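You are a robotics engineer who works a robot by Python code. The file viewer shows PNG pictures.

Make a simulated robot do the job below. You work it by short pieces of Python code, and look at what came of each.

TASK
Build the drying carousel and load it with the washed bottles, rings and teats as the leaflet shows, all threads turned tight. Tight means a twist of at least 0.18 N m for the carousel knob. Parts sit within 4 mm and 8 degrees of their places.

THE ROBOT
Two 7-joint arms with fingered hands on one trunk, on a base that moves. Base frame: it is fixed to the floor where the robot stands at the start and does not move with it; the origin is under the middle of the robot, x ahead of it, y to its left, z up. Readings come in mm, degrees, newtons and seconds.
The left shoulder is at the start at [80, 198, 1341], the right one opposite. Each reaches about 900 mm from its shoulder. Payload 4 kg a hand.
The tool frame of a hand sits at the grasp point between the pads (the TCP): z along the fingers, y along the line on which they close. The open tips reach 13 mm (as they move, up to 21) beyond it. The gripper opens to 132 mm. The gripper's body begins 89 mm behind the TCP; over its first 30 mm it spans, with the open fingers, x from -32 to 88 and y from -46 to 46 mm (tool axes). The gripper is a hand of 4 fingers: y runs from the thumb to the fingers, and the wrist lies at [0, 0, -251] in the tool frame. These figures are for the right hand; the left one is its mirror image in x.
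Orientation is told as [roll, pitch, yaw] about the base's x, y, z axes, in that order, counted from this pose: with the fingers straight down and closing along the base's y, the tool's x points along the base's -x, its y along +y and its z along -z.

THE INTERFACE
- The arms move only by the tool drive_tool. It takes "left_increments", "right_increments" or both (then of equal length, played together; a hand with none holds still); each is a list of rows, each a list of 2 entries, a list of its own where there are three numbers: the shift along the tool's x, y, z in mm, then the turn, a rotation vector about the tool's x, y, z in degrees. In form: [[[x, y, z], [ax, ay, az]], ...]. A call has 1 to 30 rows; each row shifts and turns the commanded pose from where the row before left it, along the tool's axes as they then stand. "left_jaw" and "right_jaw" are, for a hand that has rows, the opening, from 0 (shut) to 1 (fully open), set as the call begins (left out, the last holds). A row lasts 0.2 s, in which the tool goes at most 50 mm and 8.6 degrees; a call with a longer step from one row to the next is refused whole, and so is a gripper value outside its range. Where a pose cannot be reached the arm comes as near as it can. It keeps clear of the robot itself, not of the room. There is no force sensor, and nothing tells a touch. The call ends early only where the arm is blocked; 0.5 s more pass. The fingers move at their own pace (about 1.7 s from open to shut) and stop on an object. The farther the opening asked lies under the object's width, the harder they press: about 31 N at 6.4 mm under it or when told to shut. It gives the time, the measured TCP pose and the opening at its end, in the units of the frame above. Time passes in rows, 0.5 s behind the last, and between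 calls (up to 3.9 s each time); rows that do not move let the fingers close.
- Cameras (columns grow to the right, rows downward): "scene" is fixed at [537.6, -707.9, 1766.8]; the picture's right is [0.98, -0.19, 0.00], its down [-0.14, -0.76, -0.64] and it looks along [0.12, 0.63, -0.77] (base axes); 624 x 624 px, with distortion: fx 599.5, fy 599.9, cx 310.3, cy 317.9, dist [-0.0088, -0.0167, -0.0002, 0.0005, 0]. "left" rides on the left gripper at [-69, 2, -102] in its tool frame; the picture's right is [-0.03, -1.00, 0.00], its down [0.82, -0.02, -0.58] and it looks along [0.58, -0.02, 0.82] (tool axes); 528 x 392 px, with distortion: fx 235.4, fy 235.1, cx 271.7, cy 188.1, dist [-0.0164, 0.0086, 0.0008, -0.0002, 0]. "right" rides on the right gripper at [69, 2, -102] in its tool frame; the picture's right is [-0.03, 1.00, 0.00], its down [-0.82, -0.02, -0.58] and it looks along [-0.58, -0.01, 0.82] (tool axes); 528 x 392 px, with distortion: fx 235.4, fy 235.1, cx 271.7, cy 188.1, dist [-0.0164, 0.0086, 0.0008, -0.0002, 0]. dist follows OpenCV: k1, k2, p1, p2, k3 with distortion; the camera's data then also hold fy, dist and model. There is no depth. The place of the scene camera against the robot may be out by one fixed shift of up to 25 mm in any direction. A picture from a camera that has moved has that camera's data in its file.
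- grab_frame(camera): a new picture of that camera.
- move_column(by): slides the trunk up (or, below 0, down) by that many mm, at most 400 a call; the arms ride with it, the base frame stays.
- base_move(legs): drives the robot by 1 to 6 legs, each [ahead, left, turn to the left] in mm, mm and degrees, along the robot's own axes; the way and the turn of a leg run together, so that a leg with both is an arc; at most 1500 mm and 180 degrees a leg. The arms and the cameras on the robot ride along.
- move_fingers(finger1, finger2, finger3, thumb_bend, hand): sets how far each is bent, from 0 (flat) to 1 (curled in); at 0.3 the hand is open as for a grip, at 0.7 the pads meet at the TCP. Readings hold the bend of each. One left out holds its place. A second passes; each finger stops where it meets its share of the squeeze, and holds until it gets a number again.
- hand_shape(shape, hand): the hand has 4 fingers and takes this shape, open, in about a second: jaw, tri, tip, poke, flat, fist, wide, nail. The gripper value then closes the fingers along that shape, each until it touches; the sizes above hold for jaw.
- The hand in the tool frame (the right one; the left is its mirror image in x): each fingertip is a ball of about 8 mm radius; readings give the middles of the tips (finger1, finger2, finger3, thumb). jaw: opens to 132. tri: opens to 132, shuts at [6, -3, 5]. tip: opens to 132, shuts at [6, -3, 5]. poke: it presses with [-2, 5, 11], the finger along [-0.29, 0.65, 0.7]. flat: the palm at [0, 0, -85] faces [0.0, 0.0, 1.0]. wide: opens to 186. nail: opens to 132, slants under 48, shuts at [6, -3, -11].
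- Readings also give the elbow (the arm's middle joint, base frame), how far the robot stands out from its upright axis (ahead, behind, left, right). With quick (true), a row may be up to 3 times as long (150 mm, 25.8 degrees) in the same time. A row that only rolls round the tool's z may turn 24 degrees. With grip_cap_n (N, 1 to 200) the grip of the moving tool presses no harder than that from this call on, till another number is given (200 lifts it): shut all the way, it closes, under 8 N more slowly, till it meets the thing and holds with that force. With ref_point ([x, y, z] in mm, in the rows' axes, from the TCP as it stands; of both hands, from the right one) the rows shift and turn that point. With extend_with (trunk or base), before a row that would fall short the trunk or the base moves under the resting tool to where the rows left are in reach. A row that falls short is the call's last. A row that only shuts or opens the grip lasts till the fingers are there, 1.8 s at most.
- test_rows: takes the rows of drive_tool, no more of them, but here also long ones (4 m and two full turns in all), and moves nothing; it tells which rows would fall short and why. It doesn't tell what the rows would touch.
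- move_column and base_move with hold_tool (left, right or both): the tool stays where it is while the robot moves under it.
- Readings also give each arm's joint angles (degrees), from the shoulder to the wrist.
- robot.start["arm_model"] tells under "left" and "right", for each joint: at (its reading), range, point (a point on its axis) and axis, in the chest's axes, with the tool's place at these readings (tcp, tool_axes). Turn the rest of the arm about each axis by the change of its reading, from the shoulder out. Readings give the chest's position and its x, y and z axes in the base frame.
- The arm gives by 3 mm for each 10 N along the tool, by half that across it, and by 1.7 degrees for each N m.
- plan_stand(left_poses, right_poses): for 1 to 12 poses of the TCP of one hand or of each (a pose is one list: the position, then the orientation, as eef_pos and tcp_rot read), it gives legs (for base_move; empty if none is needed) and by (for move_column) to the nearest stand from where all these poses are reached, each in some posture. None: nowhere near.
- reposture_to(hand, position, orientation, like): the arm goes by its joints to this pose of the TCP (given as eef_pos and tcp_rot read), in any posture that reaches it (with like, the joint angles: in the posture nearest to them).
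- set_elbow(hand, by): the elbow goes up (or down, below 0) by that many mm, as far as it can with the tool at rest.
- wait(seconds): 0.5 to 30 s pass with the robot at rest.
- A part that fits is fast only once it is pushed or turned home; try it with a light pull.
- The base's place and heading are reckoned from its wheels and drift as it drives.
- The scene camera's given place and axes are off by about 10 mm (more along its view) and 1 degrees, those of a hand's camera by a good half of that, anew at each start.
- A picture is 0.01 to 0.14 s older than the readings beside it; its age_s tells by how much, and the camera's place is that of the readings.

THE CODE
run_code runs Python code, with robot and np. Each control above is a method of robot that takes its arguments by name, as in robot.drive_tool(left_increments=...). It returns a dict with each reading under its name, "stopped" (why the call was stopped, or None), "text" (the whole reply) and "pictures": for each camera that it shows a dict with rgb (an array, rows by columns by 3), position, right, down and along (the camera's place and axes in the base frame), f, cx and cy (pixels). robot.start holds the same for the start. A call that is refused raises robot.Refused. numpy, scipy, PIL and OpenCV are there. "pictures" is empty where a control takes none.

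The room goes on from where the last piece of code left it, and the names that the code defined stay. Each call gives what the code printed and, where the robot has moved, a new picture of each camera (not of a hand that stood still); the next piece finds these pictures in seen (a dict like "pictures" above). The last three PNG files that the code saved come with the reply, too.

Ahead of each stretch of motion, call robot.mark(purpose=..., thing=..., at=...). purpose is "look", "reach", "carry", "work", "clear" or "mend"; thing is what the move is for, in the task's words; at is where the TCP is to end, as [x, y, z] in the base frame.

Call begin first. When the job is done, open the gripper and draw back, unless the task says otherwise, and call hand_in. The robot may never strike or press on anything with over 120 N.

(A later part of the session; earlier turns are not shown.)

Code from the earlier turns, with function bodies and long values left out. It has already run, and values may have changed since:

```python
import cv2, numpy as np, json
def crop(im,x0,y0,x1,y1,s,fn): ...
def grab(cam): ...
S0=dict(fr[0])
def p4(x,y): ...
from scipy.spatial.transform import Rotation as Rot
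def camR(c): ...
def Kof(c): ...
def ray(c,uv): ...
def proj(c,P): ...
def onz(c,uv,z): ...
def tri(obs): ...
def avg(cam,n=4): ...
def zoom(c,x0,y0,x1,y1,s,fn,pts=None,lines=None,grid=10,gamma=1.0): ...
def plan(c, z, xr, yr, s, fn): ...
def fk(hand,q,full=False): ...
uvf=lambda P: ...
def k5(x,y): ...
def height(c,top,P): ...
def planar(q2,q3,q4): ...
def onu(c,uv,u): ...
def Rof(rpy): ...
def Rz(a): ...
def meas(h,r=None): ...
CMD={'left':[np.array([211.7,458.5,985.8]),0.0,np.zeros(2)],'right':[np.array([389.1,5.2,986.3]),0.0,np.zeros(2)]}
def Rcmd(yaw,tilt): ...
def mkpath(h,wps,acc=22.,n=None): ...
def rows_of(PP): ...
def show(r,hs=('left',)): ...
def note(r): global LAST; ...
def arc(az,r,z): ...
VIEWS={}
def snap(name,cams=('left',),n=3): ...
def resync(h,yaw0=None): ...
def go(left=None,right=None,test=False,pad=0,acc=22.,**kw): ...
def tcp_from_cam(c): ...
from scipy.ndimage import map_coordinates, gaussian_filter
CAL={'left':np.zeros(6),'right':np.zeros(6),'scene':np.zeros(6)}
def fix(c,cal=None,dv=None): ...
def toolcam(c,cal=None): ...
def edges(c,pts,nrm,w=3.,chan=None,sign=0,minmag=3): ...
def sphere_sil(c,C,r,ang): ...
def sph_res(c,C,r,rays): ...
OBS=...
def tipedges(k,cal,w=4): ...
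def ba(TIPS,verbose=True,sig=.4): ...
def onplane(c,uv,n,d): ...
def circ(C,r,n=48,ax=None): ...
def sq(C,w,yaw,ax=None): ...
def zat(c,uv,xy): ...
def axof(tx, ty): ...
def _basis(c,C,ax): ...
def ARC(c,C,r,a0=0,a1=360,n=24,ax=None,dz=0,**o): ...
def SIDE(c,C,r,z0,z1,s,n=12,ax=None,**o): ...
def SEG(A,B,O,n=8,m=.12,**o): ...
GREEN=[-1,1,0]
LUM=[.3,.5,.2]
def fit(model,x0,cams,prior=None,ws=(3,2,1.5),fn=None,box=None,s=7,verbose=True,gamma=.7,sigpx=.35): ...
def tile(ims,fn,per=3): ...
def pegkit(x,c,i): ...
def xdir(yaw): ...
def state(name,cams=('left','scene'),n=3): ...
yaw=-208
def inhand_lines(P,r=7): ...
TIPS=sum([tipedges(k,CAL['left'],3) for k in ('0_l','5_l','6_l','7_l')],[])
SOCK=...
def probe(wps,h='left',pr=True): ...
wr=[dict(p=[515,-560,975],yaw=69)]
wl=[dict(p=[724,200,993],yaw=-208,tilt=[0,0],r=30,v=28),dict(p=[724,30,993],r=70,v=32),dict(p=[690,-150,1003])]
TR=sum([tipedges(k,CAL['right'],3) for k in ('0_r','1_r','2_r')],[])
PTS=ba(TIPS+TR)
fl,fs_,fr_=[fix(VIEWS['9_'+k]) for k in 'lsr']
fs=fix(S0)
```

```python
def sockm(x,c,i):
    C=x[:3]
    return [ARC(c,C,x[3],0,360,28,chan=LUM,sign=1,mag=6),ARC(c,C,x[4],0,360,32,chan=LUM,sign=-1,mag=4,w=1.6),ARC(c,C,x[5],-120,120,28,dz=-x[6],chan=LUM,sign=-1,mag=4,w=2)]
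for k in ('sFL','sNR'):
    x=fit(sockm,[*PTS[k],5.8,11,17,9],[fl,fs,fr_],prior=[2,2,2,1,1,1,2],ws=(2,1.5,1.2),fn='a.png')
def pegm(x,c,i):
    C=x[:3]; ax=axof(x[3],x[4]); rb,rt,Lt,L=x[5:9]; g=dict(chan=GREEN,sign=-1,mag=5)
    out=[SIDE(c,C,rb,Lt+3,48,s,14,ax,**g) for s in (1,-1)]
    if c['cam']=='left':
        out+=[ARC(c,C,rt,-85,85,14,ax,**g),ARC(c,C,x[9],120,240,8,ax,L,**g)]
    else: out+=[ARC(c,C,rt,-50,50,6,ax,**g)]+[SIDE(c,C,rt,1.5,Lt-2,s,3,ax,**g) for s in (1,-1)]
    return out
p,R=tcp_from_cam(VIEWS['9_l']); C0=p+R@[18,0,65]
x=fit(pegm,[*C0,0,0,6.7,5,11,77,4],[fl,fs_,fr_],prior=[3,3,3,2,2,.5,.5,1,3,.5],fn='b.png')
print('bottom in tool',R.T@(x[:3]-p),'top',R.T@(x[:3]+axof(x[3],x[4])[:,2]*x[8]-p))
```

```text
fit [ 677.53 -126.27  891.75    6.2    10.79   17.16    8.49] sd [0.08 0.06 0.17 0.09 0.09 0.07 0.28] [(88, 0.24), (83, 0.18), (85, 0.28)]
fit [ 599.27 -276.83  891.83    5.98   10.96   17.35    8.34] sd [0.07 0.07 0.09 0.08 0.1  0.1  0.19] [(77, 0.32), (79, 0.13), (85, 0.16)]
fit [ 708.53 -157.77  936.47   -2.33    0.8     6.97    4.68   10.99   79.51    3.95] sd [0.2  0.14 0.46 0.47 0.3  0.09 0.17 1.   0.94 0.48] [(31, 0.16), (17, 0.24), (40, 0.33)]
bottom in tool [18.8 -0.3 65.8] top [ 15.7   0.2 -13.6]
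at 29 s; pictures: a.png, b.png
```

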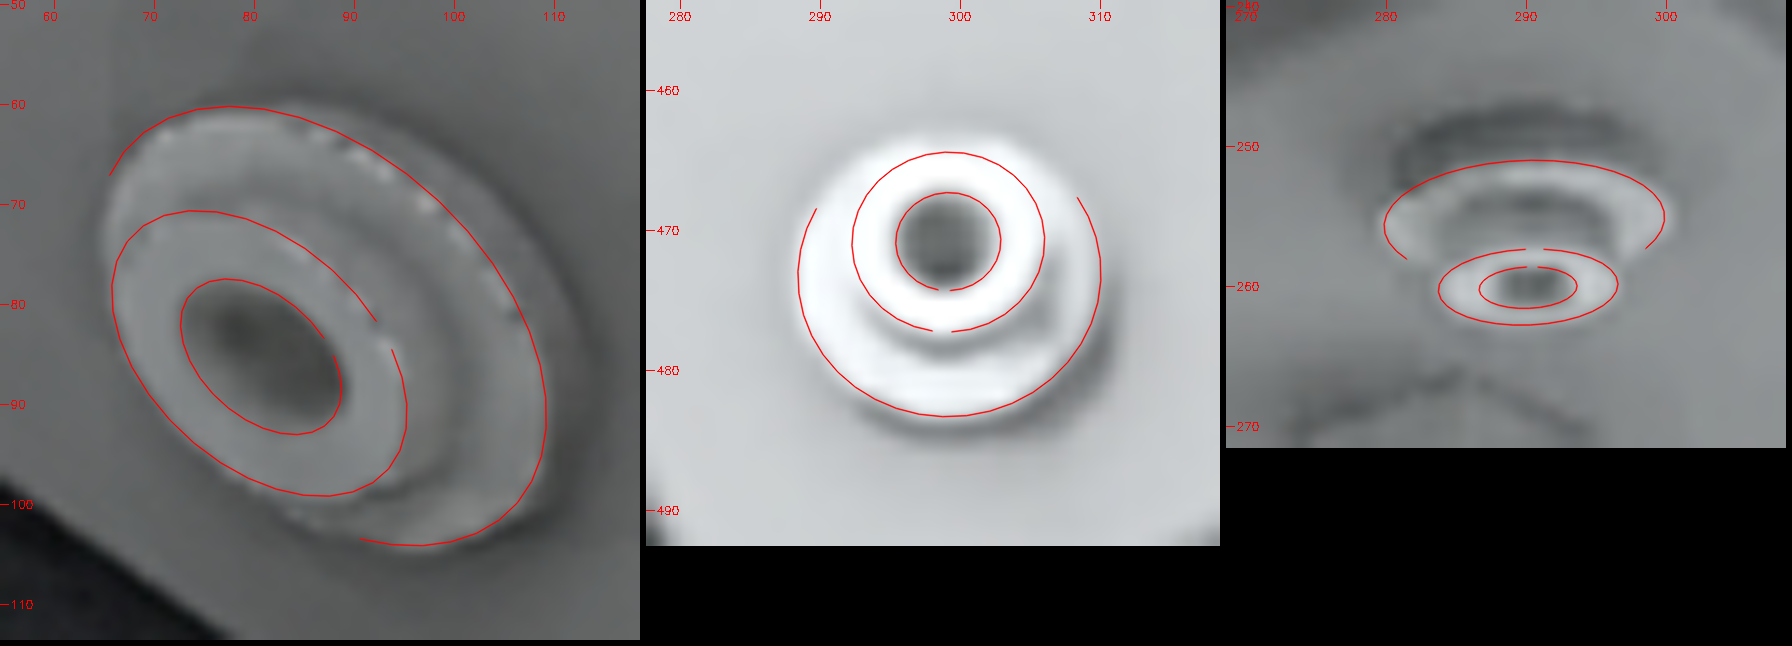

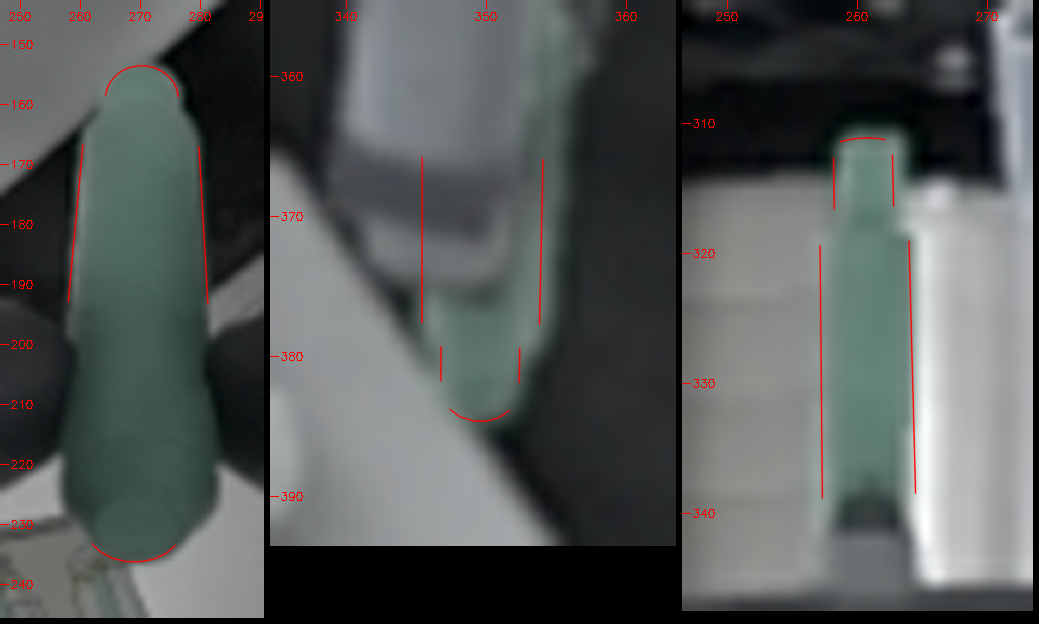

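```python
PC=np.array([638.3,-201.6,891.7]); PY=17.3
SOCK={k:PC+84.85*np.array([np.cos(np.radians(PY+a)),np.sin(np.radians(PY+a)),0]) for k,a in (('sFL',45),('sNL',135),('sNR',225),('sFR',315))}
def tcp_for(P,off,yaw): return np.array(P,float)-Rcmd(yaw,[0,0])@np.array(off,float)
T=tcp_for(SOCK['sFR']+[0,0,5],[18.5,-.3,67],yaw); OFF=np.array([1.7,.5,-.8])
r=go(left=[dict(p=T-OFF+[0,0,22],r=20),dict(p=T-OFF,v=12)])
fl,fs_,fr_=state('10',('left','scene','right'))
def pegm(x,c,i):
    C=x[:3]; ax=axof(x[3],x[4]); rb,rt,Lt,L=6.9,5.,12.,79.3; g=dict(mag=6,w=2)
    if c['cam']=='left':
        return [SIDE(c,C,rb,Lt+6,50,s,12,ax,**g) for s in (1,-1)]+[ARC(c,C,rt,-85,85,16,ax,**g),ARC(c,C,4.,130,230,6,ax,L,**g)]
    top=48 if c['cam']=='right' else 22
    return [SIDE(c,C,rb,Lt+3,top,s,8,ax,**g) for s in (1,-1)]+[ARC(c,C,rt,-50,50,6,ax,**g)]+[SIDE(c,C,rt,2,Lt-3,s,3,ax,**g) for s in (1,-1)]
def around(cams,P,half,fn,lines=(),gamma=.8,W=560):
    ims=[]
    for c in cams:
        u=proj(c,P); h=half*c['f']/((P-c['position'])@c['along']); s=max(2,int(W/(2*h)))
        ims.append(zoom(c,u[0]-h,u[1]-h,u[0]+h,u[1]+h,s,None,lines=[proj(c,l) for l in lines],gamma=gamma))
    tile(ims,fn)
around([fl,fs_,fr_],SOCK['sFR']+[0,0,8],28,'a.png')
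p,R=tcp_from_cam(VIEWS['10_l']); C0=p+R@[18.5,-.3,67]
x=fit(pegm,[*C0,0,0],[fl,fs_,fr_],prior=[2,2,2,1.5,1.5],ws=(2,1.5),fn='b.png')
print('bottom in tool',R.T@(x[:3]-p),'to socket',SOCK['sFR']-x[:3])
```

```text
5 rows; left t 30.4 pos [ 695.8 -232.   963.4] rot [-0.2, 0.1, 152.1] err [ 0.5  1.1 -1.1] [ 0.1 -0.2  0.1] w 32.1 q [-54.3, 11.7, 30.3, 64.7, 129.0, 135.6, 65.5] elb [516.6, 15.2, 1164.9]
  chest [338.1, -42.7, 1428.3] stopped None
rest tcp [ 695.8 -231.4  964.1] err [ 0.5  1.7 -0.4] [ 0.1 -0.2  0.1]
fit [ 710.74 -239.25  897.43    0.53   -0.05] sd [0.12 0.12 0.26 0.2  0.17] [(41, 0.19), (22, 0.35), (26, 0.31)]
bottom in tool [16.7  0.1 66.7] to socket [ 2.7 -1.8 -5.7]
at 30 s; pictures: scene, left, a.png, b.png
```

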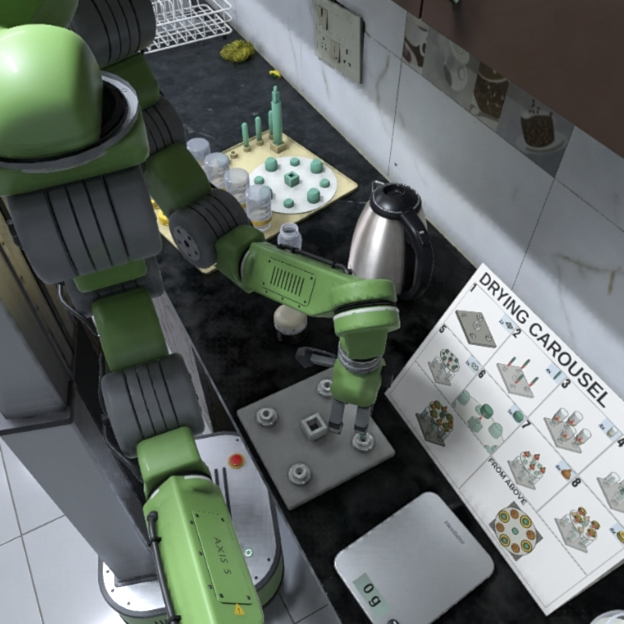

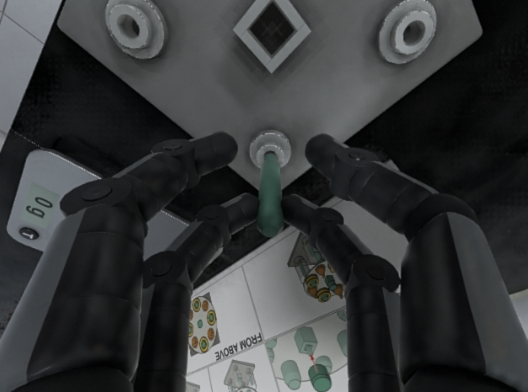

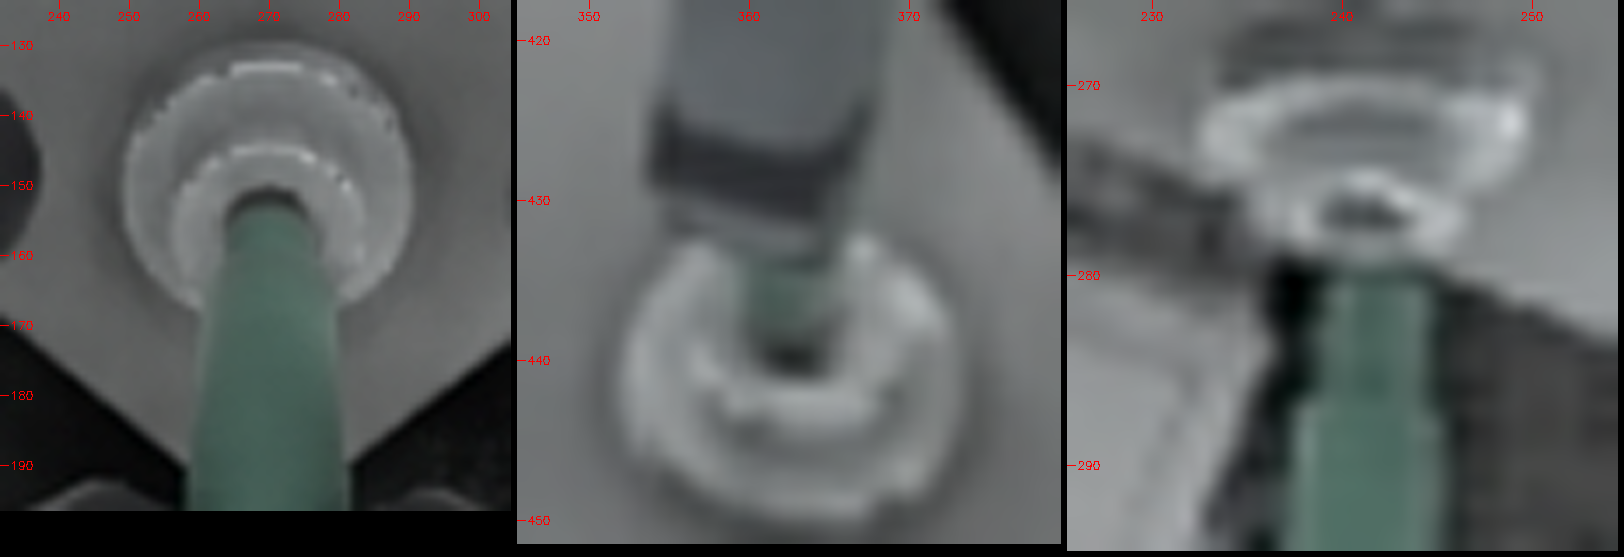

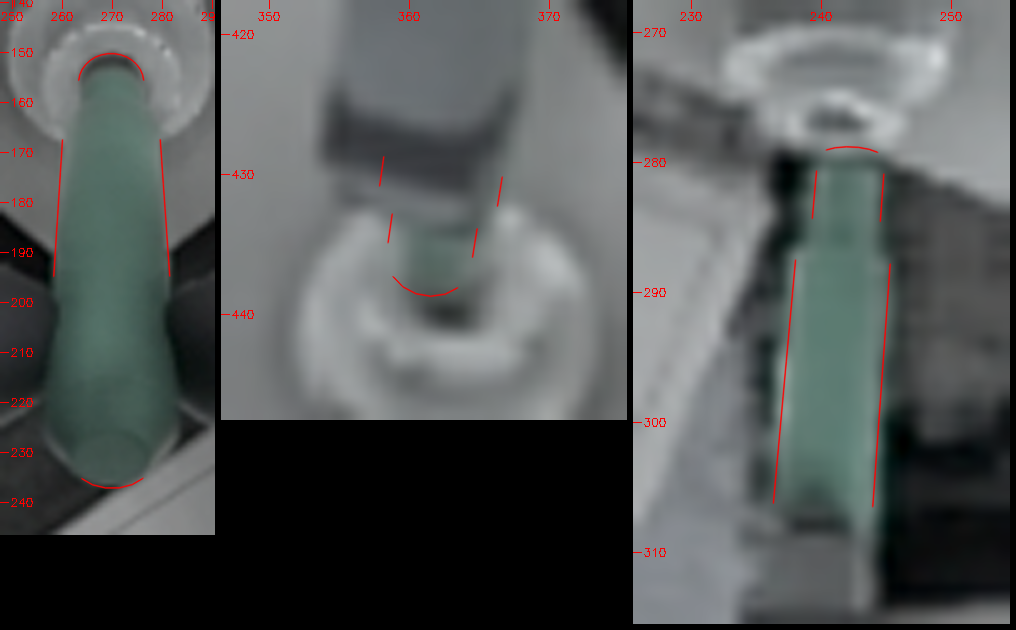

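```python
def peg_in_tool(names,fn='b.png',x0=(18.3,0,67.3,0,0)):
    cams=[];fr=[]
    for k in names:
        cams.append(fix(VIEWS[k])); fr.append(tcp_from_cam(VIEWS[k[:-1]+'l']))
    def m(x,c,i):
        p,R=fr[i]; C=p+R@x[:3]; a=R@np.array([np.radians(x[3]),np.radians(x[4]),-1]); a/=np.linalg.norm(a)
        return pegm([*C,np.degrees(a[0]),np.degrees(a[1])],c,i)
    return fit(m,x0,cams,prior=[2,2,1.,1.5,1.5],ws=(2,1.5),fn=fn)
xp=peg_in_tool(['9a_l','9_l','9_r'])
def sock_hover(x,c,i):
    C=x[:3]
    if c['cam']=='left': return [ARC(c,C,6.1,-60,60,10,chan=LUM,sign=1,mag=6),ARC(c,C,10.9,-125,125,30,chan=LUM,sign=-1,mag=3,w=1.6),ARC(c,C,17.2,-135,135,36,dz=-8.4,chan=LUM,sign=-1,mag=3,w=2)]
xs=fit(sock_hover,SOCK['sFR'],[fl],prior=[3,3,.05],ws=(3,2,1.2),fn='a.png')
p,R=tcp_from_cam(VIEWS['10_l']); print('to socket',xs-(p+R@xp[:3]))
```

```text
fit [18.14 -0.02 65.2  -2.07 -0.04] sd [0.17 0.09 0.34 0.21 0.15] [(45, 0.15), (45, 0.2), (27, 0.26)]
fit [ 713.99 -240.85  891.7 ] sd [0.09 0.08 0.05] [(71, 0.23)]
to socket [ 2.  -1.1 -7.2]
at 30 s; pictures: b.png, a.png
```

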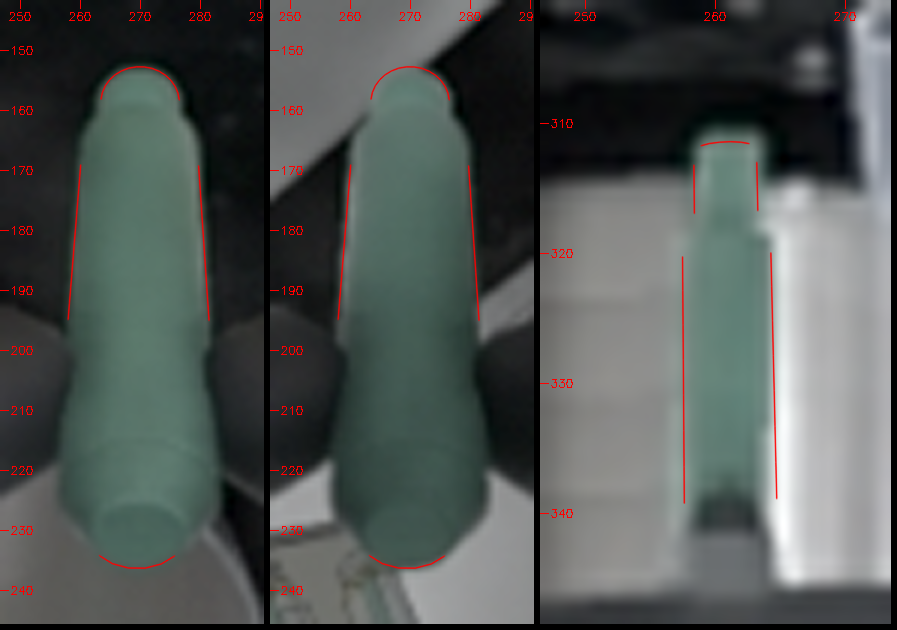

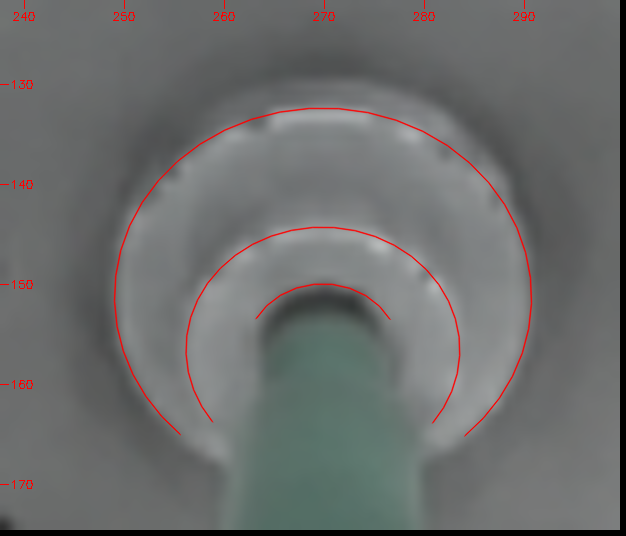

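```python
r=go(left=[dict(d=[1.5,-.8,-2],v=3,r=.5),dict(d=[0,0,-7.5],v=4)])
fl,fs_,fr_=state('11',('left','scene','right'))
around([fl,fs_,fr_],SOCK['sFR']+[0,0,8],28,'a.png')
```

```text
3 rows; left t 31.4 pos [ 698.4 -232.9  954.3] rot [-0.1, 0.2, 152.0] err [ 1.6  1.  -0.7] [-0.  -0.2  0. ] w 32.1 q [-54.2, 12.4, 28.4, 64.6, 130.8, 133.0, 67.2] elb [515.9, 14.8, 1161.6]
  chest [339.0, -44.8, 1428.1] stopped None
rest tcp [ 698.3 -231.6  954.4] err [ 1.6  2.3 -0.6] [-0.1 -0.3  0. ]
at 31 s; pictures: scene, left, a.png
```

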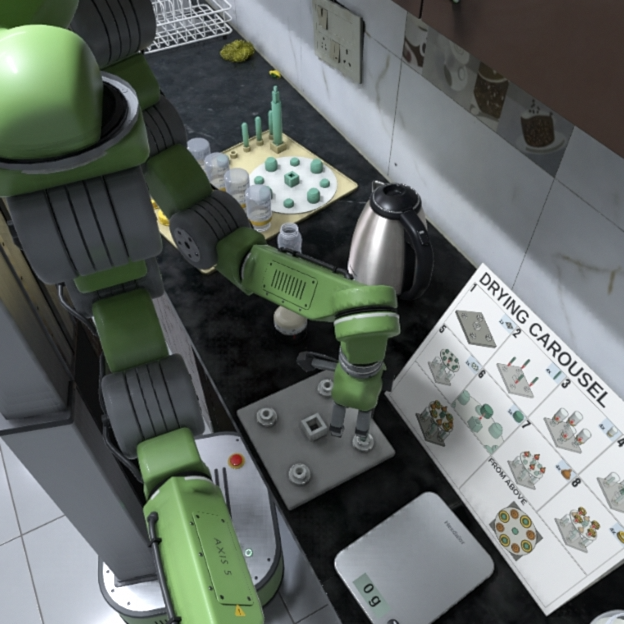

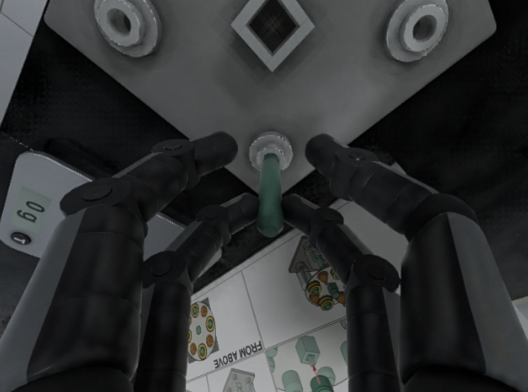

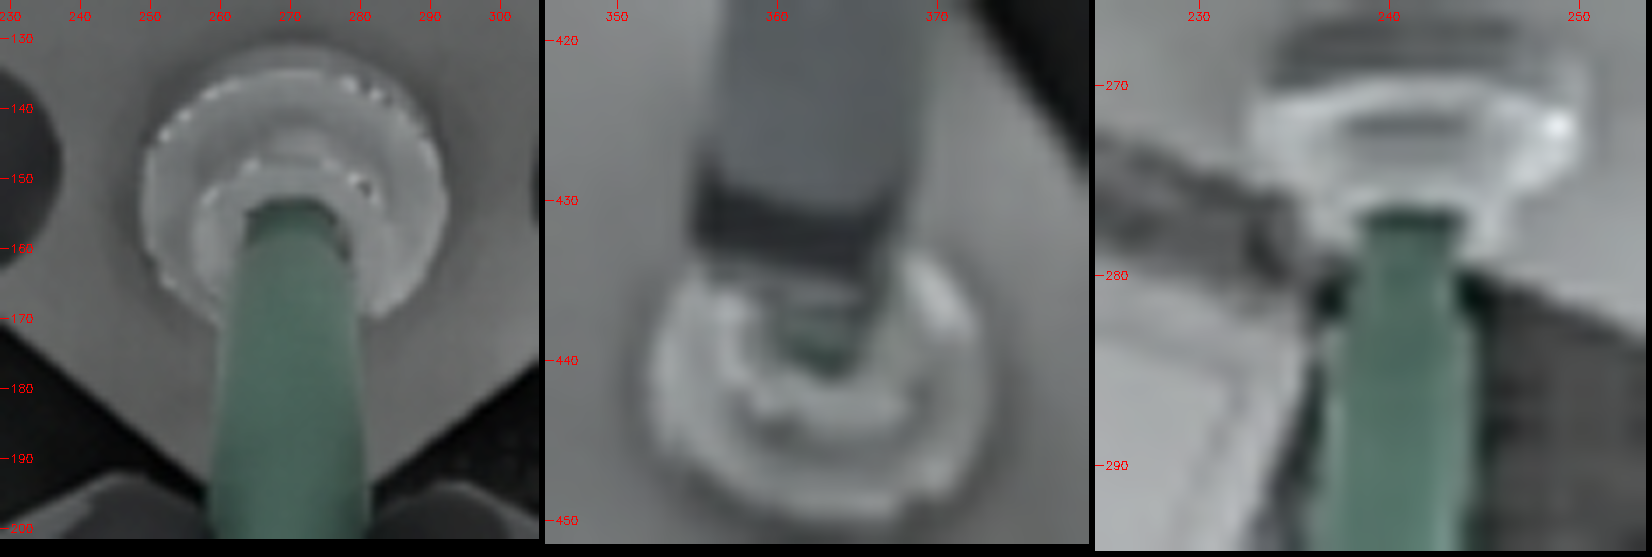

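```python
robot.mark(purpose='work',thing='first peg (push home)',at=[698,-232,945])
r=go(left=[dict(d=[-.3,-.4,-12],v=4)])
fl,fs_,fr_=state('12',('left','scene','right'))
print(r['left_fingertips'])
around([fl,fs_,fr_],SOCK['sFR']+[0,0,8],28,'a.png')
zoom(fl,230,135,310,250,8,'b.png',gamma=.6);
```

```text
4 rows; left t 32.5 pos [ 697.8 -234.9  943. ] rot [-0.1, 0.3, 152.1] err [ 1.3 -0.6  0. ] [-0.1 -0.3  0.1] w 32.1 q [-54.4, 13.1, 26.4, 64.3, 132.6, 130.1, 69.3] elb [518.7, 16.2, 1159.2]
  chest [338.9, -43.5, 1427.8] stopped None
rest tcp [ 697.9 -233.8  944.1] err [1.5 0.5 1.1] [-0.2 -0.3  0.1]
[[-18.6, 23.0, 5.2], [18.5, 12.2, 5.9], [17.9, -12.7, 6.3], [-18.7, -24.0, 5.1]]
at 33 s; pictures: scene, left, a.png, b.png
```

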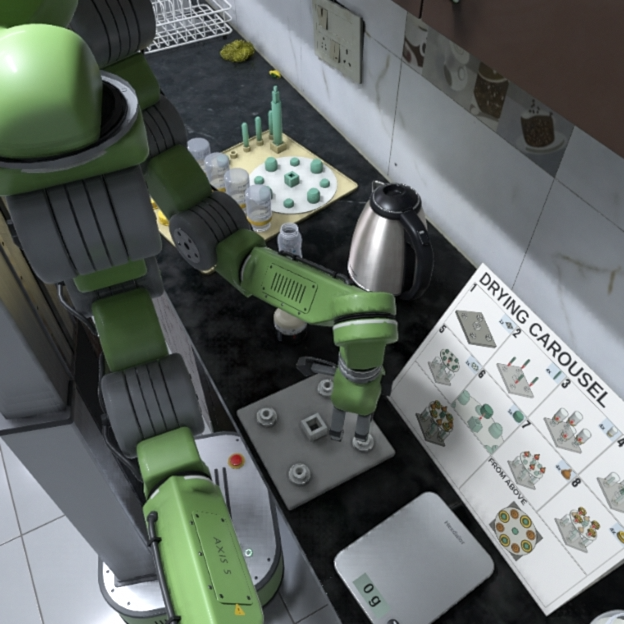

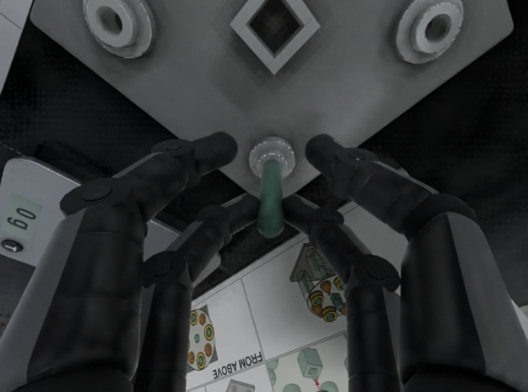

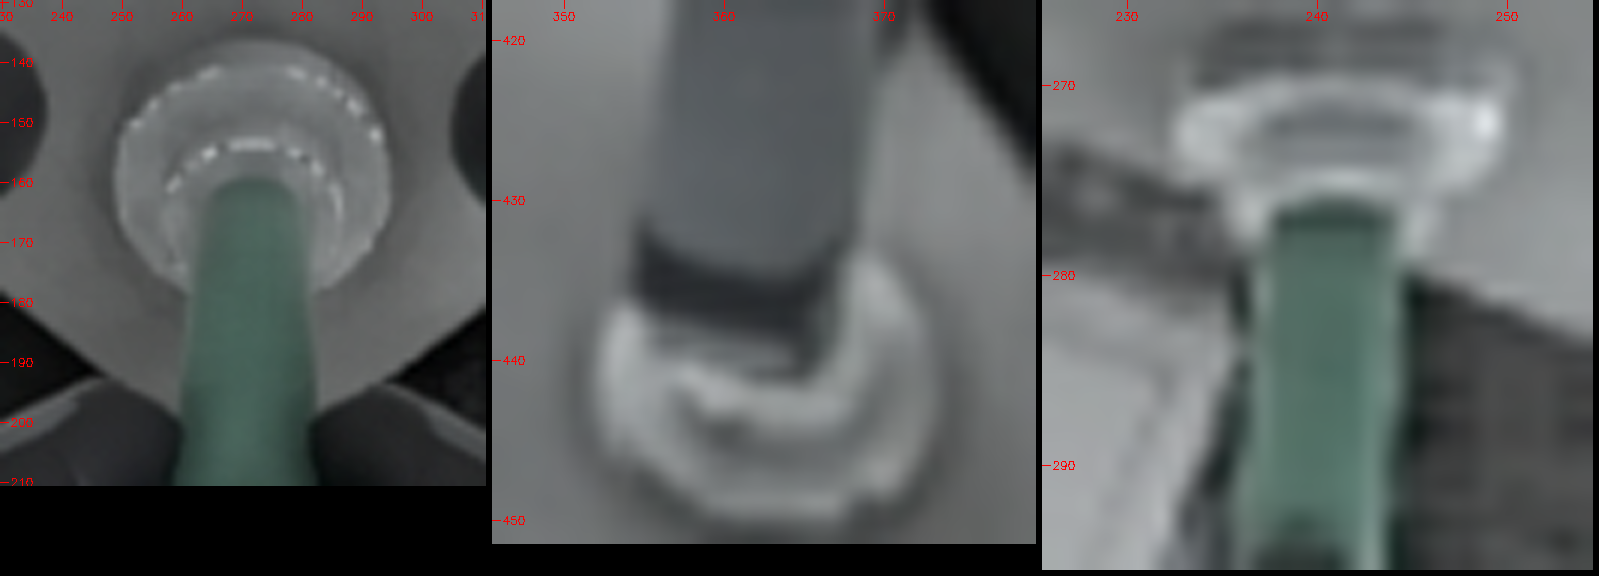

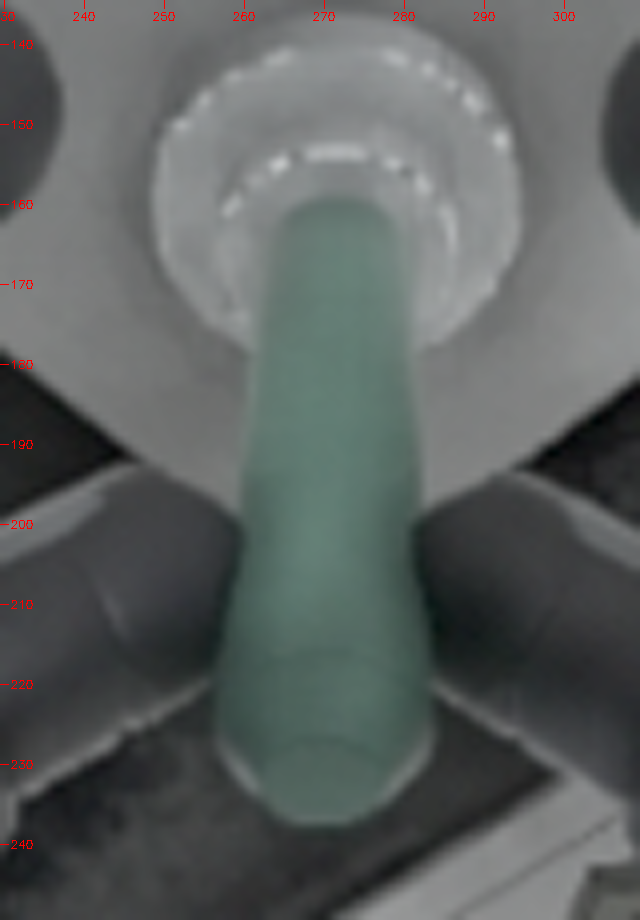

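```python
r=go(left=[dict(d=[0,.4,-3.5],v=3)])
fl,fs_,fr_=state('13',('left','scene','right'))
r=go(left=[dict(d=[0,0,8],v=4)])
fl2,fs2,fr2=state('14',('left','scene','right'))
around([fl,fr_,fl2,fr2],SOCK['sFR']+[0,0,8],24,'a.png',W=480)
tile([zoom(c,245,140,300,245,7,None,gamma=.6) for c in (fix(VIEWS['12_l']),fl,fl2)],'b.png')
```

```text
2 rows; left t 33.2 pos [ 697.2 -233.3  943.5] rot [-0.1, 0.5, 152.1] err [0.7 0.6 4. ] [-0.1 -0.5  0.1] w 32.1 q [-54.4, 13.1, 26.1, 64.4, 133.0, 129.4, 69.7] elb [517.5, 17.0, 1157.2]
  chest [337.1, -43.9, 1428.3] stopped None
rest tcp [ 698.1 -234.1  943.2] err [ 1.7 -0.2  3.7] [-0.3 -0.8  0.1]
3 rows; left t 34.2 pos [ 697.7 -233.1  944.7] rot [-0.1, 0.0, 152.2] err [ 1.2  0.8 -2.8] [ 0.1 -0.   0.2] w 32.1 q [-54.3, 12.9, 26.9, 64.3, 132.2, 131.0, 68.6] elb [516.8, 16.3, 1161.5]
  chest [338.5, -45.1, 1428.7] stopped None
rest tcp [ 697.7 -233.4  945.1] err [ 1.3  0.5 -2.4] [ 0.1 -0.1  0.1]
at 34 s; pictures: scene, a.png, b.png
```

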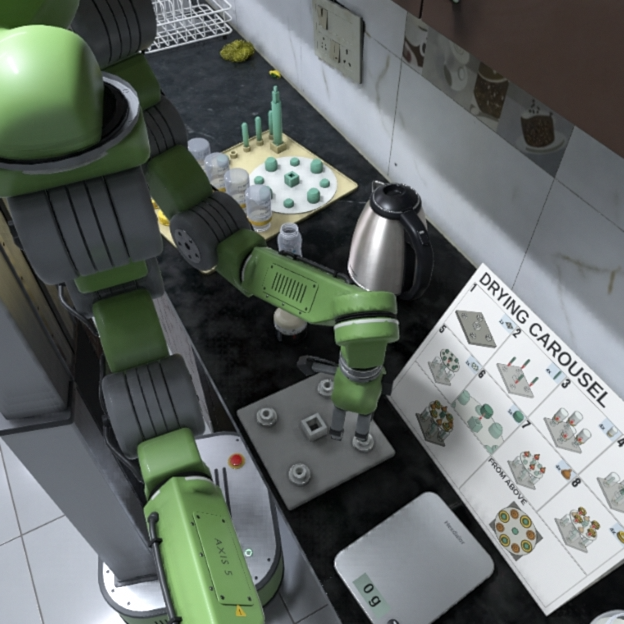

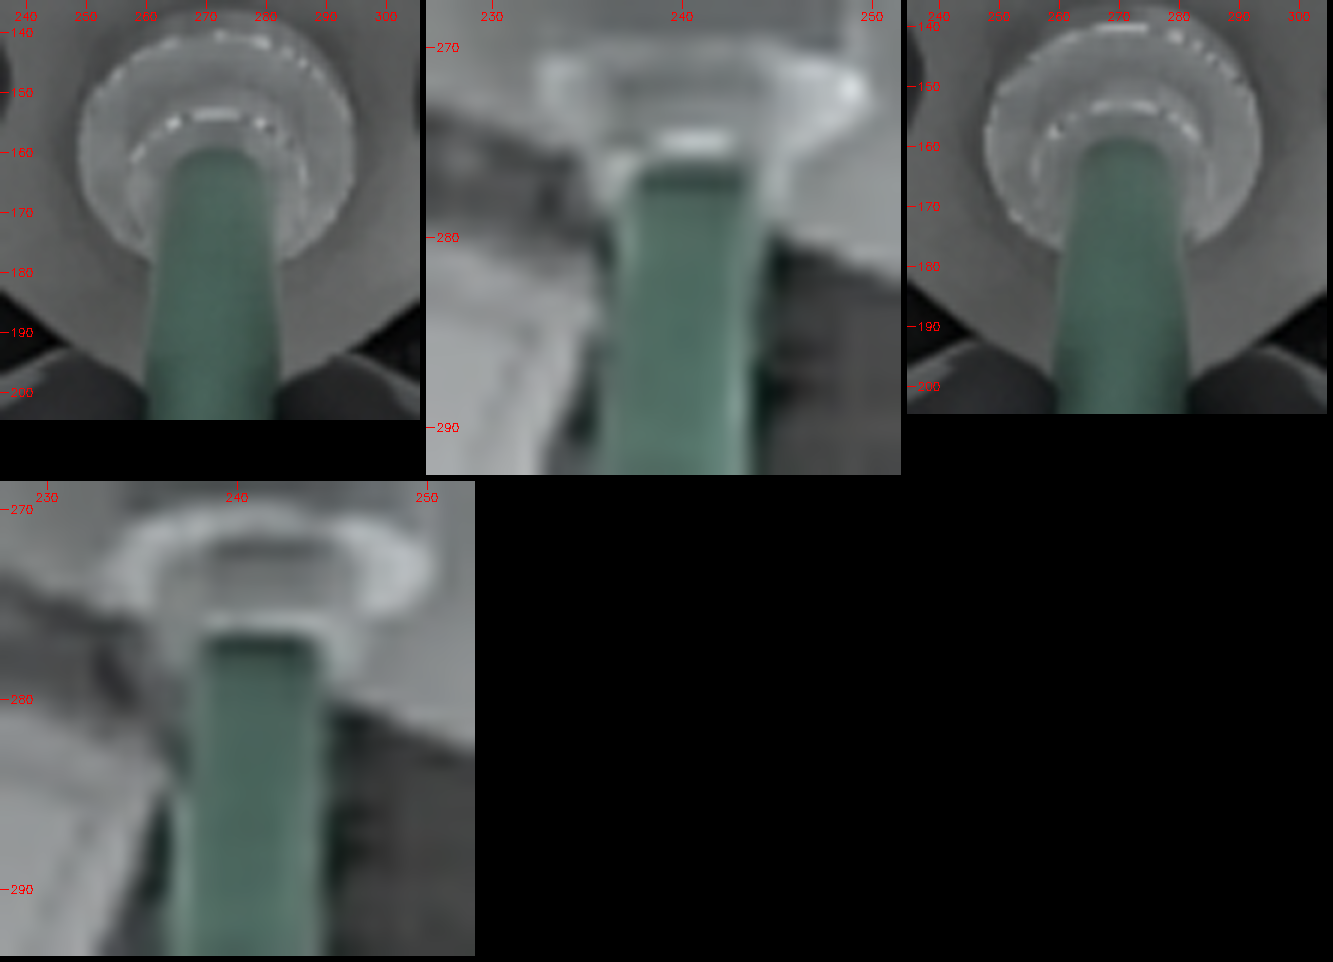

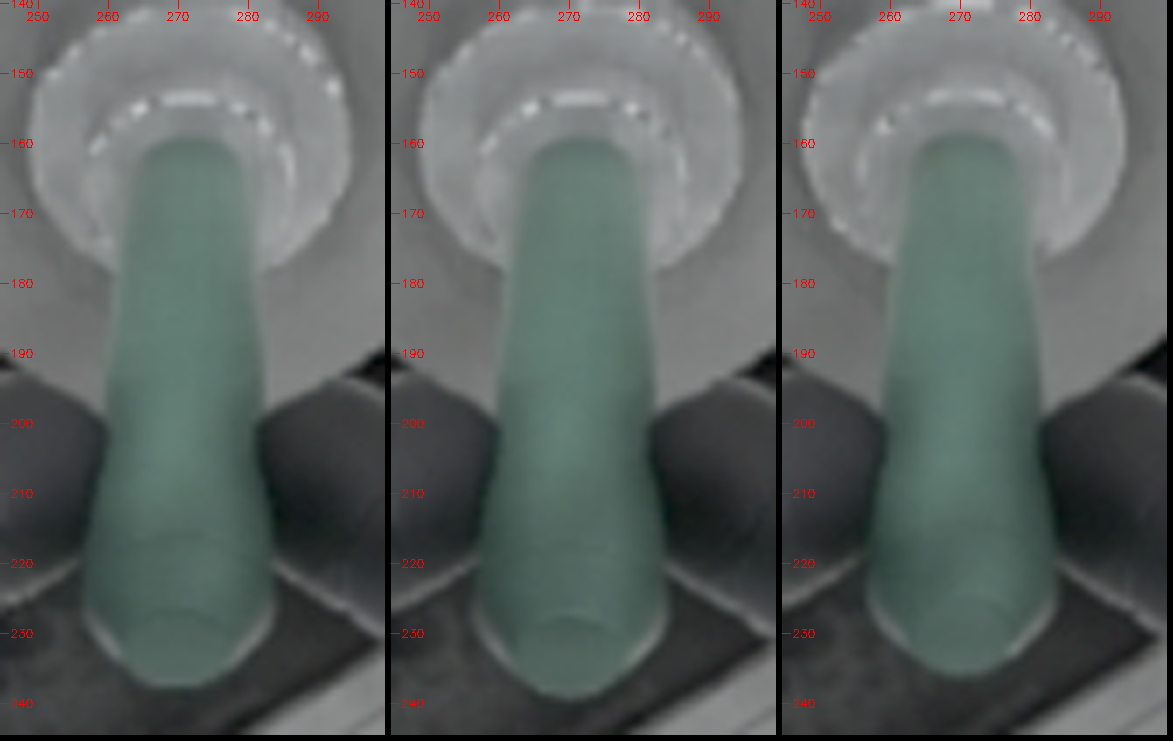

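```python
def plate_shift(c,ref=None):
    # corners of the plate's top in the scene picture
    def m(x,cc,i):
        q=sq([x[0],x[1],875.5],x[3],x[2]); Cn=np.array([x[0],x[1],875.5]); out=[]
        for a,b in zip(q[:-1],q[1:]):
            o=(a+b)/2-Cn; o/=np.linalg.norm(o)
            if o@(cc['position']-Cn)<0.25*np.linalg.norm((cc['position']-Cn)[:2]): out.append(SEG(a,b,o,20,.08,chan=LUM,sign=-1,mag=10))
            else: out.append(SEG(a-[0,0,0],b-[0,0,0],o,20,.08,chan=LUM,sign=-1,mag=6,w=1.5))
        return out
    return fit(m,[PC[0],PC[1],PY,199.],[c],prior=[5,5,2,3],ws=(3,2,1.2))
plate_shift(fix(VIEWS['4_s']));plate_shift(fix(VIEWS['12_s']));plate_shift(fs2)
PEG=[PTS['p1']+(PTS['p4']-PTS['p1'])*k/3 for k in range(4)]
for k in (1,2,3):
    x=fit(pegkit,[*PEG[k][:2],940,0,0,6.8,3],[fix(VIEWS['6_l']),fix(VIEWS['4_l']),fix(VIEWS['14_s'])],prior=[1,1,.01,.3,.3,.1,.5]); print(PEG[k])
robot.mark(purpose='clear',thing='first peg',at=[698,-233,995])
r=note(robot.drive_tool(left_increments=[[[0,0,0],[0,0,0]]],left_jaw=0.24)); show(r)
T=tcp_for([*PEG[1][:2],940],[18,0,-11],yaw); OFF=np.array([-1.4,-.9,-.2])
robot.mark(purpose='reach',thing='second peg',at=T.round().tolist())
wl=[dict(d=[0,0,45],r=18,v=25),dict(p=[724,20,988],r=80),dict(p=[724,350,985],r=70,v=36),dict(p=[640,520,982],r=60),dict(p=T-OFF+[0,0,45],r=18),dict(p=T-OFF,v=15)]
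r=go(left=wl)
fl,fs_,fr_=state('15',('left','scene','right'))
def pegtop(c,P0,fn='a.png'):
    m=lambda x,cc,i:[ARC(cc,x[:3],4.,0,360,24,mag=3,w=2),ARC(cc,x[:3],6.9,-80,80,10,dz=-6,mag=2,w=1.5)]+[SIDE(cc,x[:3],6.9,-55,-8,s,12,mag=6) for s in (1,-1)]+[ARC(cc,x[:3],10.,-80,80,12,dz=-67,mag=3,w=1.5)][:0]
    x=fit(m,P0,[c],prior=[3,3,.01],ws=(3,2,1.2),fn=fn); p,R=tcp_from_cam(VIEWS[c['key']]) if 'key' in c else tcp_from_cam(c['raw']); return x,R.T@(x-p)
fl['raw']=VIEWS['15_l']; print(pegtop(fl,[*PEG[1][:2],940.2]))
```

```text
fit [ 637.44 -203.26   17.38  201.15] sd [0.12 0.19 0.1  0.2 ] [(60, 0.04)]
fit [ 637.63 -203.46   17.33  201.44] sd [0.19 0.22 0.13 0.31] [(48, 0.06)]
fit [ 637.59 -203.42   17.33  201.41] sd [0.19 0.22 0.12 0.3 ] [(47, 0.03)]
fit [631.32 635.43 940.    -0.    -0.03   6.84   3.  ] sd [0.29 0.42 0.01 0.27 0.3  0.09 0.5 ] [0, (10, 0.14), (32, 0.22)]
[632.1 635.4 940. ]
fit [667.79 656.02 940.     0.08   0.05   6.8    2.68] sd [0.21 0.16 0.01 0.27 0.25 0.09 0.48] [(14, 0.19), (10, 0.18), (32, 0.15)]
[669.  656.7 940. ]
fit [704.23 676.96 940.     0.15  -0.11   6.79   2.24] sd [0.25 0.14 0.01 0.27 0.23 0.07 0.38] [(21, 0.21), (18, 0.31), (16, 0.14)]
[705.9 678.  939.9]
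left t 34.8 pos [ 698.2 -234.4  946.7] rot [-0.1, 0.2, 152.0] err [ 1.7 -0.5 -0.8] [-0.  -0.2  0. ] w 23.9 q [-54.3, 12.9, 27.0, 64.3, 132.1, 131.1, 68.5] elb [518.9, 15.2, 1159.2]
  chest [338.1, -44.8, 1428.9] stopped None
27 rows; left t 41.4 pos [617.  645.7 927.5] rot [0.0, 0.2, 152.0] err [-0.6  1.  -1.7] [-0.1 -0.2  0. ] w 31.9 q [67.8, 22.6, 32.1, 36.3, 144.2, 110.9, -41.8] elb [500.2, 360.7, 1212.6]
  chest [338.5, -40.0, 1433.1] stopped None
rest tcp [617.8 645.1 928.9] err [ 0.3  0.4 -0.3] [-0.2 -0.2 -0. ]
fit [633.31 634.41 940.2 ] sd [0.16 0.17 0.01] [(18, 0.62)]
(array([633.3, 634.4, 940.2]), array([ 18.7,   2.2, -11.2]))
at 41 s; pictures: scene, left, a.png
```

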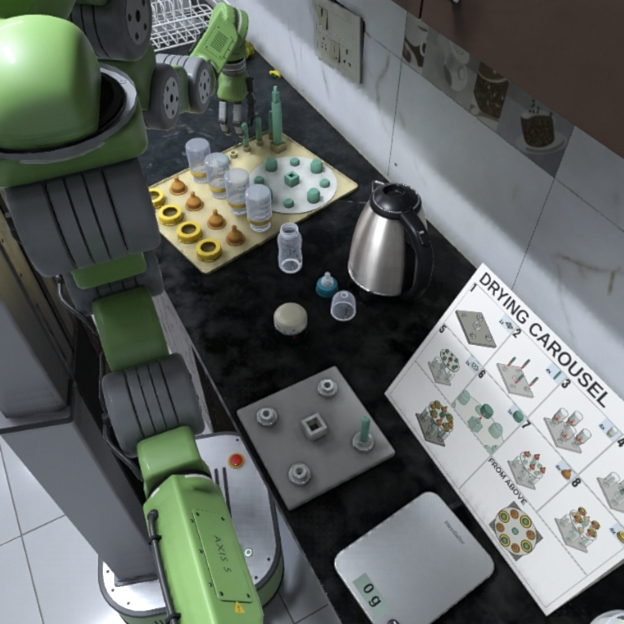

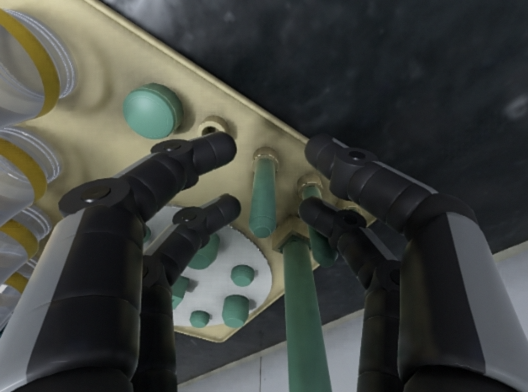

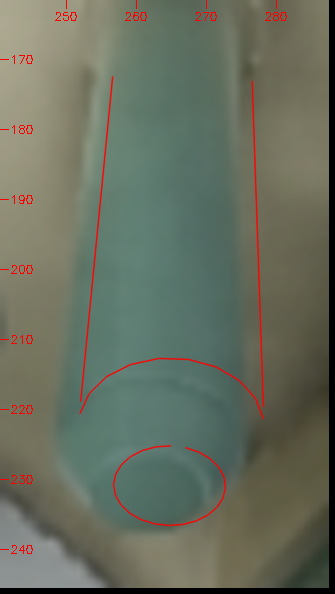

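```python
def coarse(model,x0,cams,idx=(0,1),rng=5,step=.5):
    G=[]
    for c in cams:
        im=c['rgb'].astype(np.float32); G.append([[gaussian_filter(im[...,k],.8,order=o) for k in range(3)] for o in ((0,1),(1,0))])
    best=(-1,None)
    for a in np.arange(-rng,rng+.01,step):
        for b in np.arange(-rng,rng+.01,step):
            x=np.array(x0,float); x[idx[0]]+=a; x[idx[1]]+=b; s=0
            for i,c in enumerate(cams):
                cv=model(x,c,i)
                if not cv: continue
                P=np.vstack([q['P'] for q in cv]);T=np.vstack([q['T'] for q in cv]); p=proj(c,P); t=proj(c,P+.1*T)-p; n=np.c_[t[:,1],-t[:,0]]; n/=np.linalg.norm(n,axis=1,keepdims=True)+1e-9
                g=np.stack([map_coordinates(G[i][0][k],[p[:,1],p[:,0]],order=1)*n[:,0]+map_coordinates(G[i][1][k],[p[:,1],p[:,0]],order=1)*n[:,1] for k in range(3)],-1)
                s+=np.sqrt(np.linalg.norm(g,axis=1)).sum()
            if s>best[0]: best=(s,x)
    return best[1]
def state(name,cams=('left','scene','right'),n=3):
    cs=snap(name,cams,n); p,R=tcp_from_cam(cs[0]); e=Rot.from_matrix(R@Rcmd(*CMD['left'][1:]).T).as_rotvec(degrees=True)
    print('rest tcp',p,'err',p-CMD['left'][0],e); out=[fix(c) for c in cs]; out[0]['tcp']=(p,R); return out
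def pegtop(c,P0,fn='a.png'):
    m=lambda x,cc,i:[ARC(cc,x[:3],4.,0,360,24,mag=2.5,w=2),ARC(cc,x[:3],6.9,-70,70,8,dz=-4.3,mag=2,w=1.5)]+[SIDE(cc,x[:3],6.9,-55,-6,s,12,mag=5) for s in (1,-1)]
    x=fit(m,coarse(m,P0,[c]),[c],prior=[3,3,.01],ws=(1.5,1.2),fn=fn); p,R=c['tcp']; return x,R.T@(x-p)
fl['tcp']=tcp_from_cam(VIEWS['15_l']); x,t=pegtop(fl,[*PEG[1][:2],940.2]); print(x,t)
c=fix(VIEWS['8_l']); c['tcp']=tcp_from_cam(VIEWS['8_l']); print(pegtop(c,[*PEG[0][:2],940.2],'b.png'))
```

```text
fit [633.36 632.52 940.2 ] sd [0.09 0.06 0.01] [(54, 0.27)]
[633.4 632.5 940.2] [ 19.7   3.8 -11.2]
fit [596.67 612.58 940.2 ] sd [0.08 0.09 0.01] [(48, 0.32)]
(array([596.7, 612.6, 940.2]), array([ 19.1,  -0.2, -11.1]))
at 41 s; pictures: a.png, b.png
```

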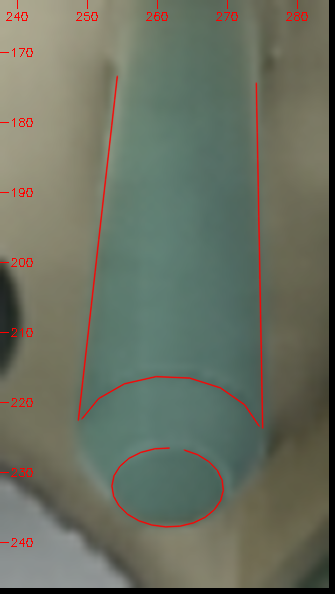

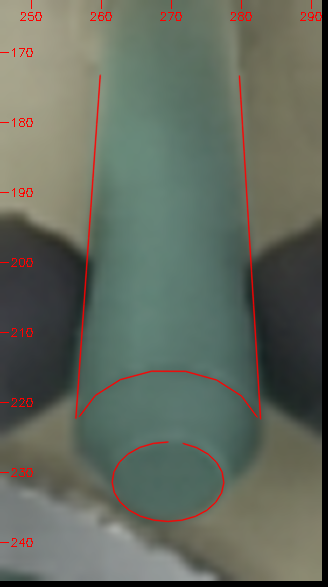

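```python
def tool_d(v): return Rcmd(*CMD['left'][1:])@np.array(v,float)
r=go(left=[dict(d=tool_d([.9,3.8,0]),v=4)])
r=note(robot.move_fingers(finger2=0.72,finger3=0.72,hand='left')); print(r['left_bend'],r['left_fingertips'])
fl,fs_,fr_=state('16')
print(pegtop(fl,fl['tcp'][0]+fl['tcp'][1]@[19,0,-11]))
```

```text
1 rows; left t 42.1 pos [617.9 642.9 930.3] rot [-0.1, 0.2, 152.0] err [1.3 2.  1.1] [-0.  -0.2  0. ] w 31.9 q [67.7, 21.5, 33.2, 37.1, 143.7, 111.9, -42.2] elb [502.9, 358.8, 1210.0]
  chest [338.4, -40.3, 1433.1] stopped None
[0.6, 0.67, 0.67, 0.6] [[-17.7, 24.1, 4.7], [17.8, 11.9, 5.6], [18.7, -11.8, 5.6], [-17.9, -23.8, 5.1]]
rest tcp [618.2 642.9 931.9] err [1.6 2.  2.7] [-0.2 -0.2 -0. ]
fit [630.42 636.41 943.  ] sd [0.08 0.07 0.01] [(51, 0.32)]
(array([630.4, 636.4, 943. ]), array([ 13.9,  -0. , -11. ]))
at 43 s; pictures: scene, left, a.png
```

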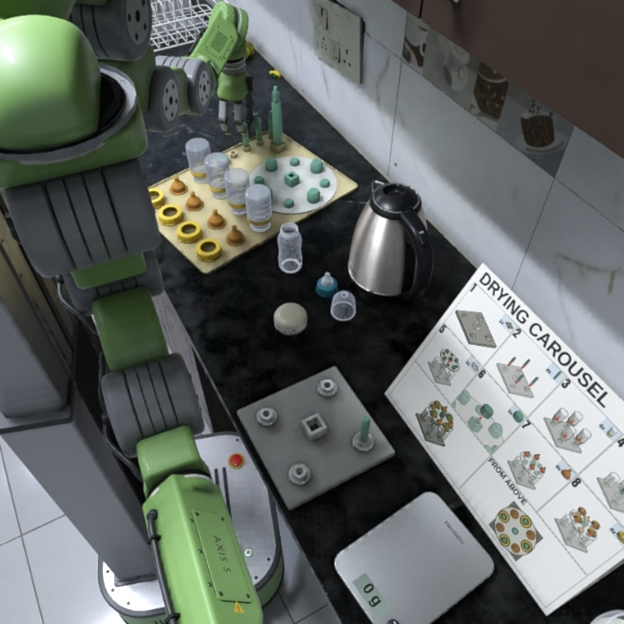

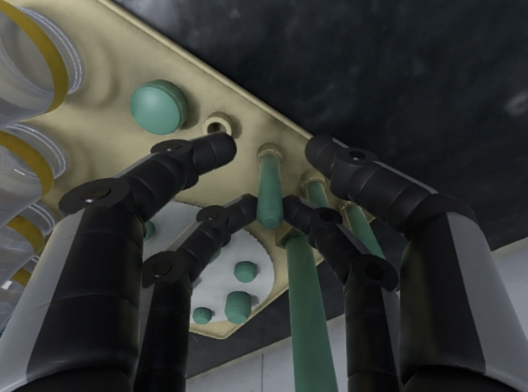

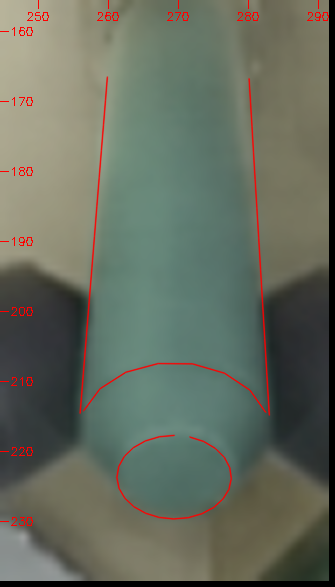

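```python
T=tcp_for(SOCK['sNR']+[0,0,5],[17,0,70],yaw)
robot.mark(purpose='carry',thing='second peg',at=T.round().tolist())
p0=CMD['left'][0]
wl=[dict(d=[0,0,20],v=9,r=5),dict(p=[p0[0],p0[1],996],r=30),dict(p=[645,520,998],r=60),dict(p=[724,370,995],r=70),dict(p=[724,200,994],v=30,r=30),dict(p=[724,20,995],r=80,v=34),dict(p=[640,-170,1000],r=60),dict(p=T+[0,0,28])]
r=go(left=wl)
fl,fs_,fr_=state('17')
xp=peg_in_tool(['17_l','17_r','17_s'],x0=(17,0,70,0,0))
around([fl,fs_,fr_],SOCK['sNR']+[0,0,25],45,'a.png')
```

```text
29 rows; left t 49.9 pos [ 584.7 -268.   994.5] rot [-0.2, 0.1, 152.1] err [ 0.9  0.7 -0.2] [ 0.1 -0.2  0.1] w 32.3 q [-68.4, 5.7, 37.1, 69.0, 121.6, 145.5, 72.2] elb [473.8, 8.1, 1166.1]
  chest [338.5, -44.3, 1433.3] stopped None
rest tcp [ 585.9 -267.9  994.2] err [ 2.   0.9 -0.5] [-0.  -0.3  0. ]
fit [16.45  1.48 70.53  0.34 -1.03] sd [0.23 0.14 0.45 0.67 0.25] [(35, 0.19), (12, 0.53), (16, 0.42)]
at 50 s; pictures: scene, left, b.png, a.png
```

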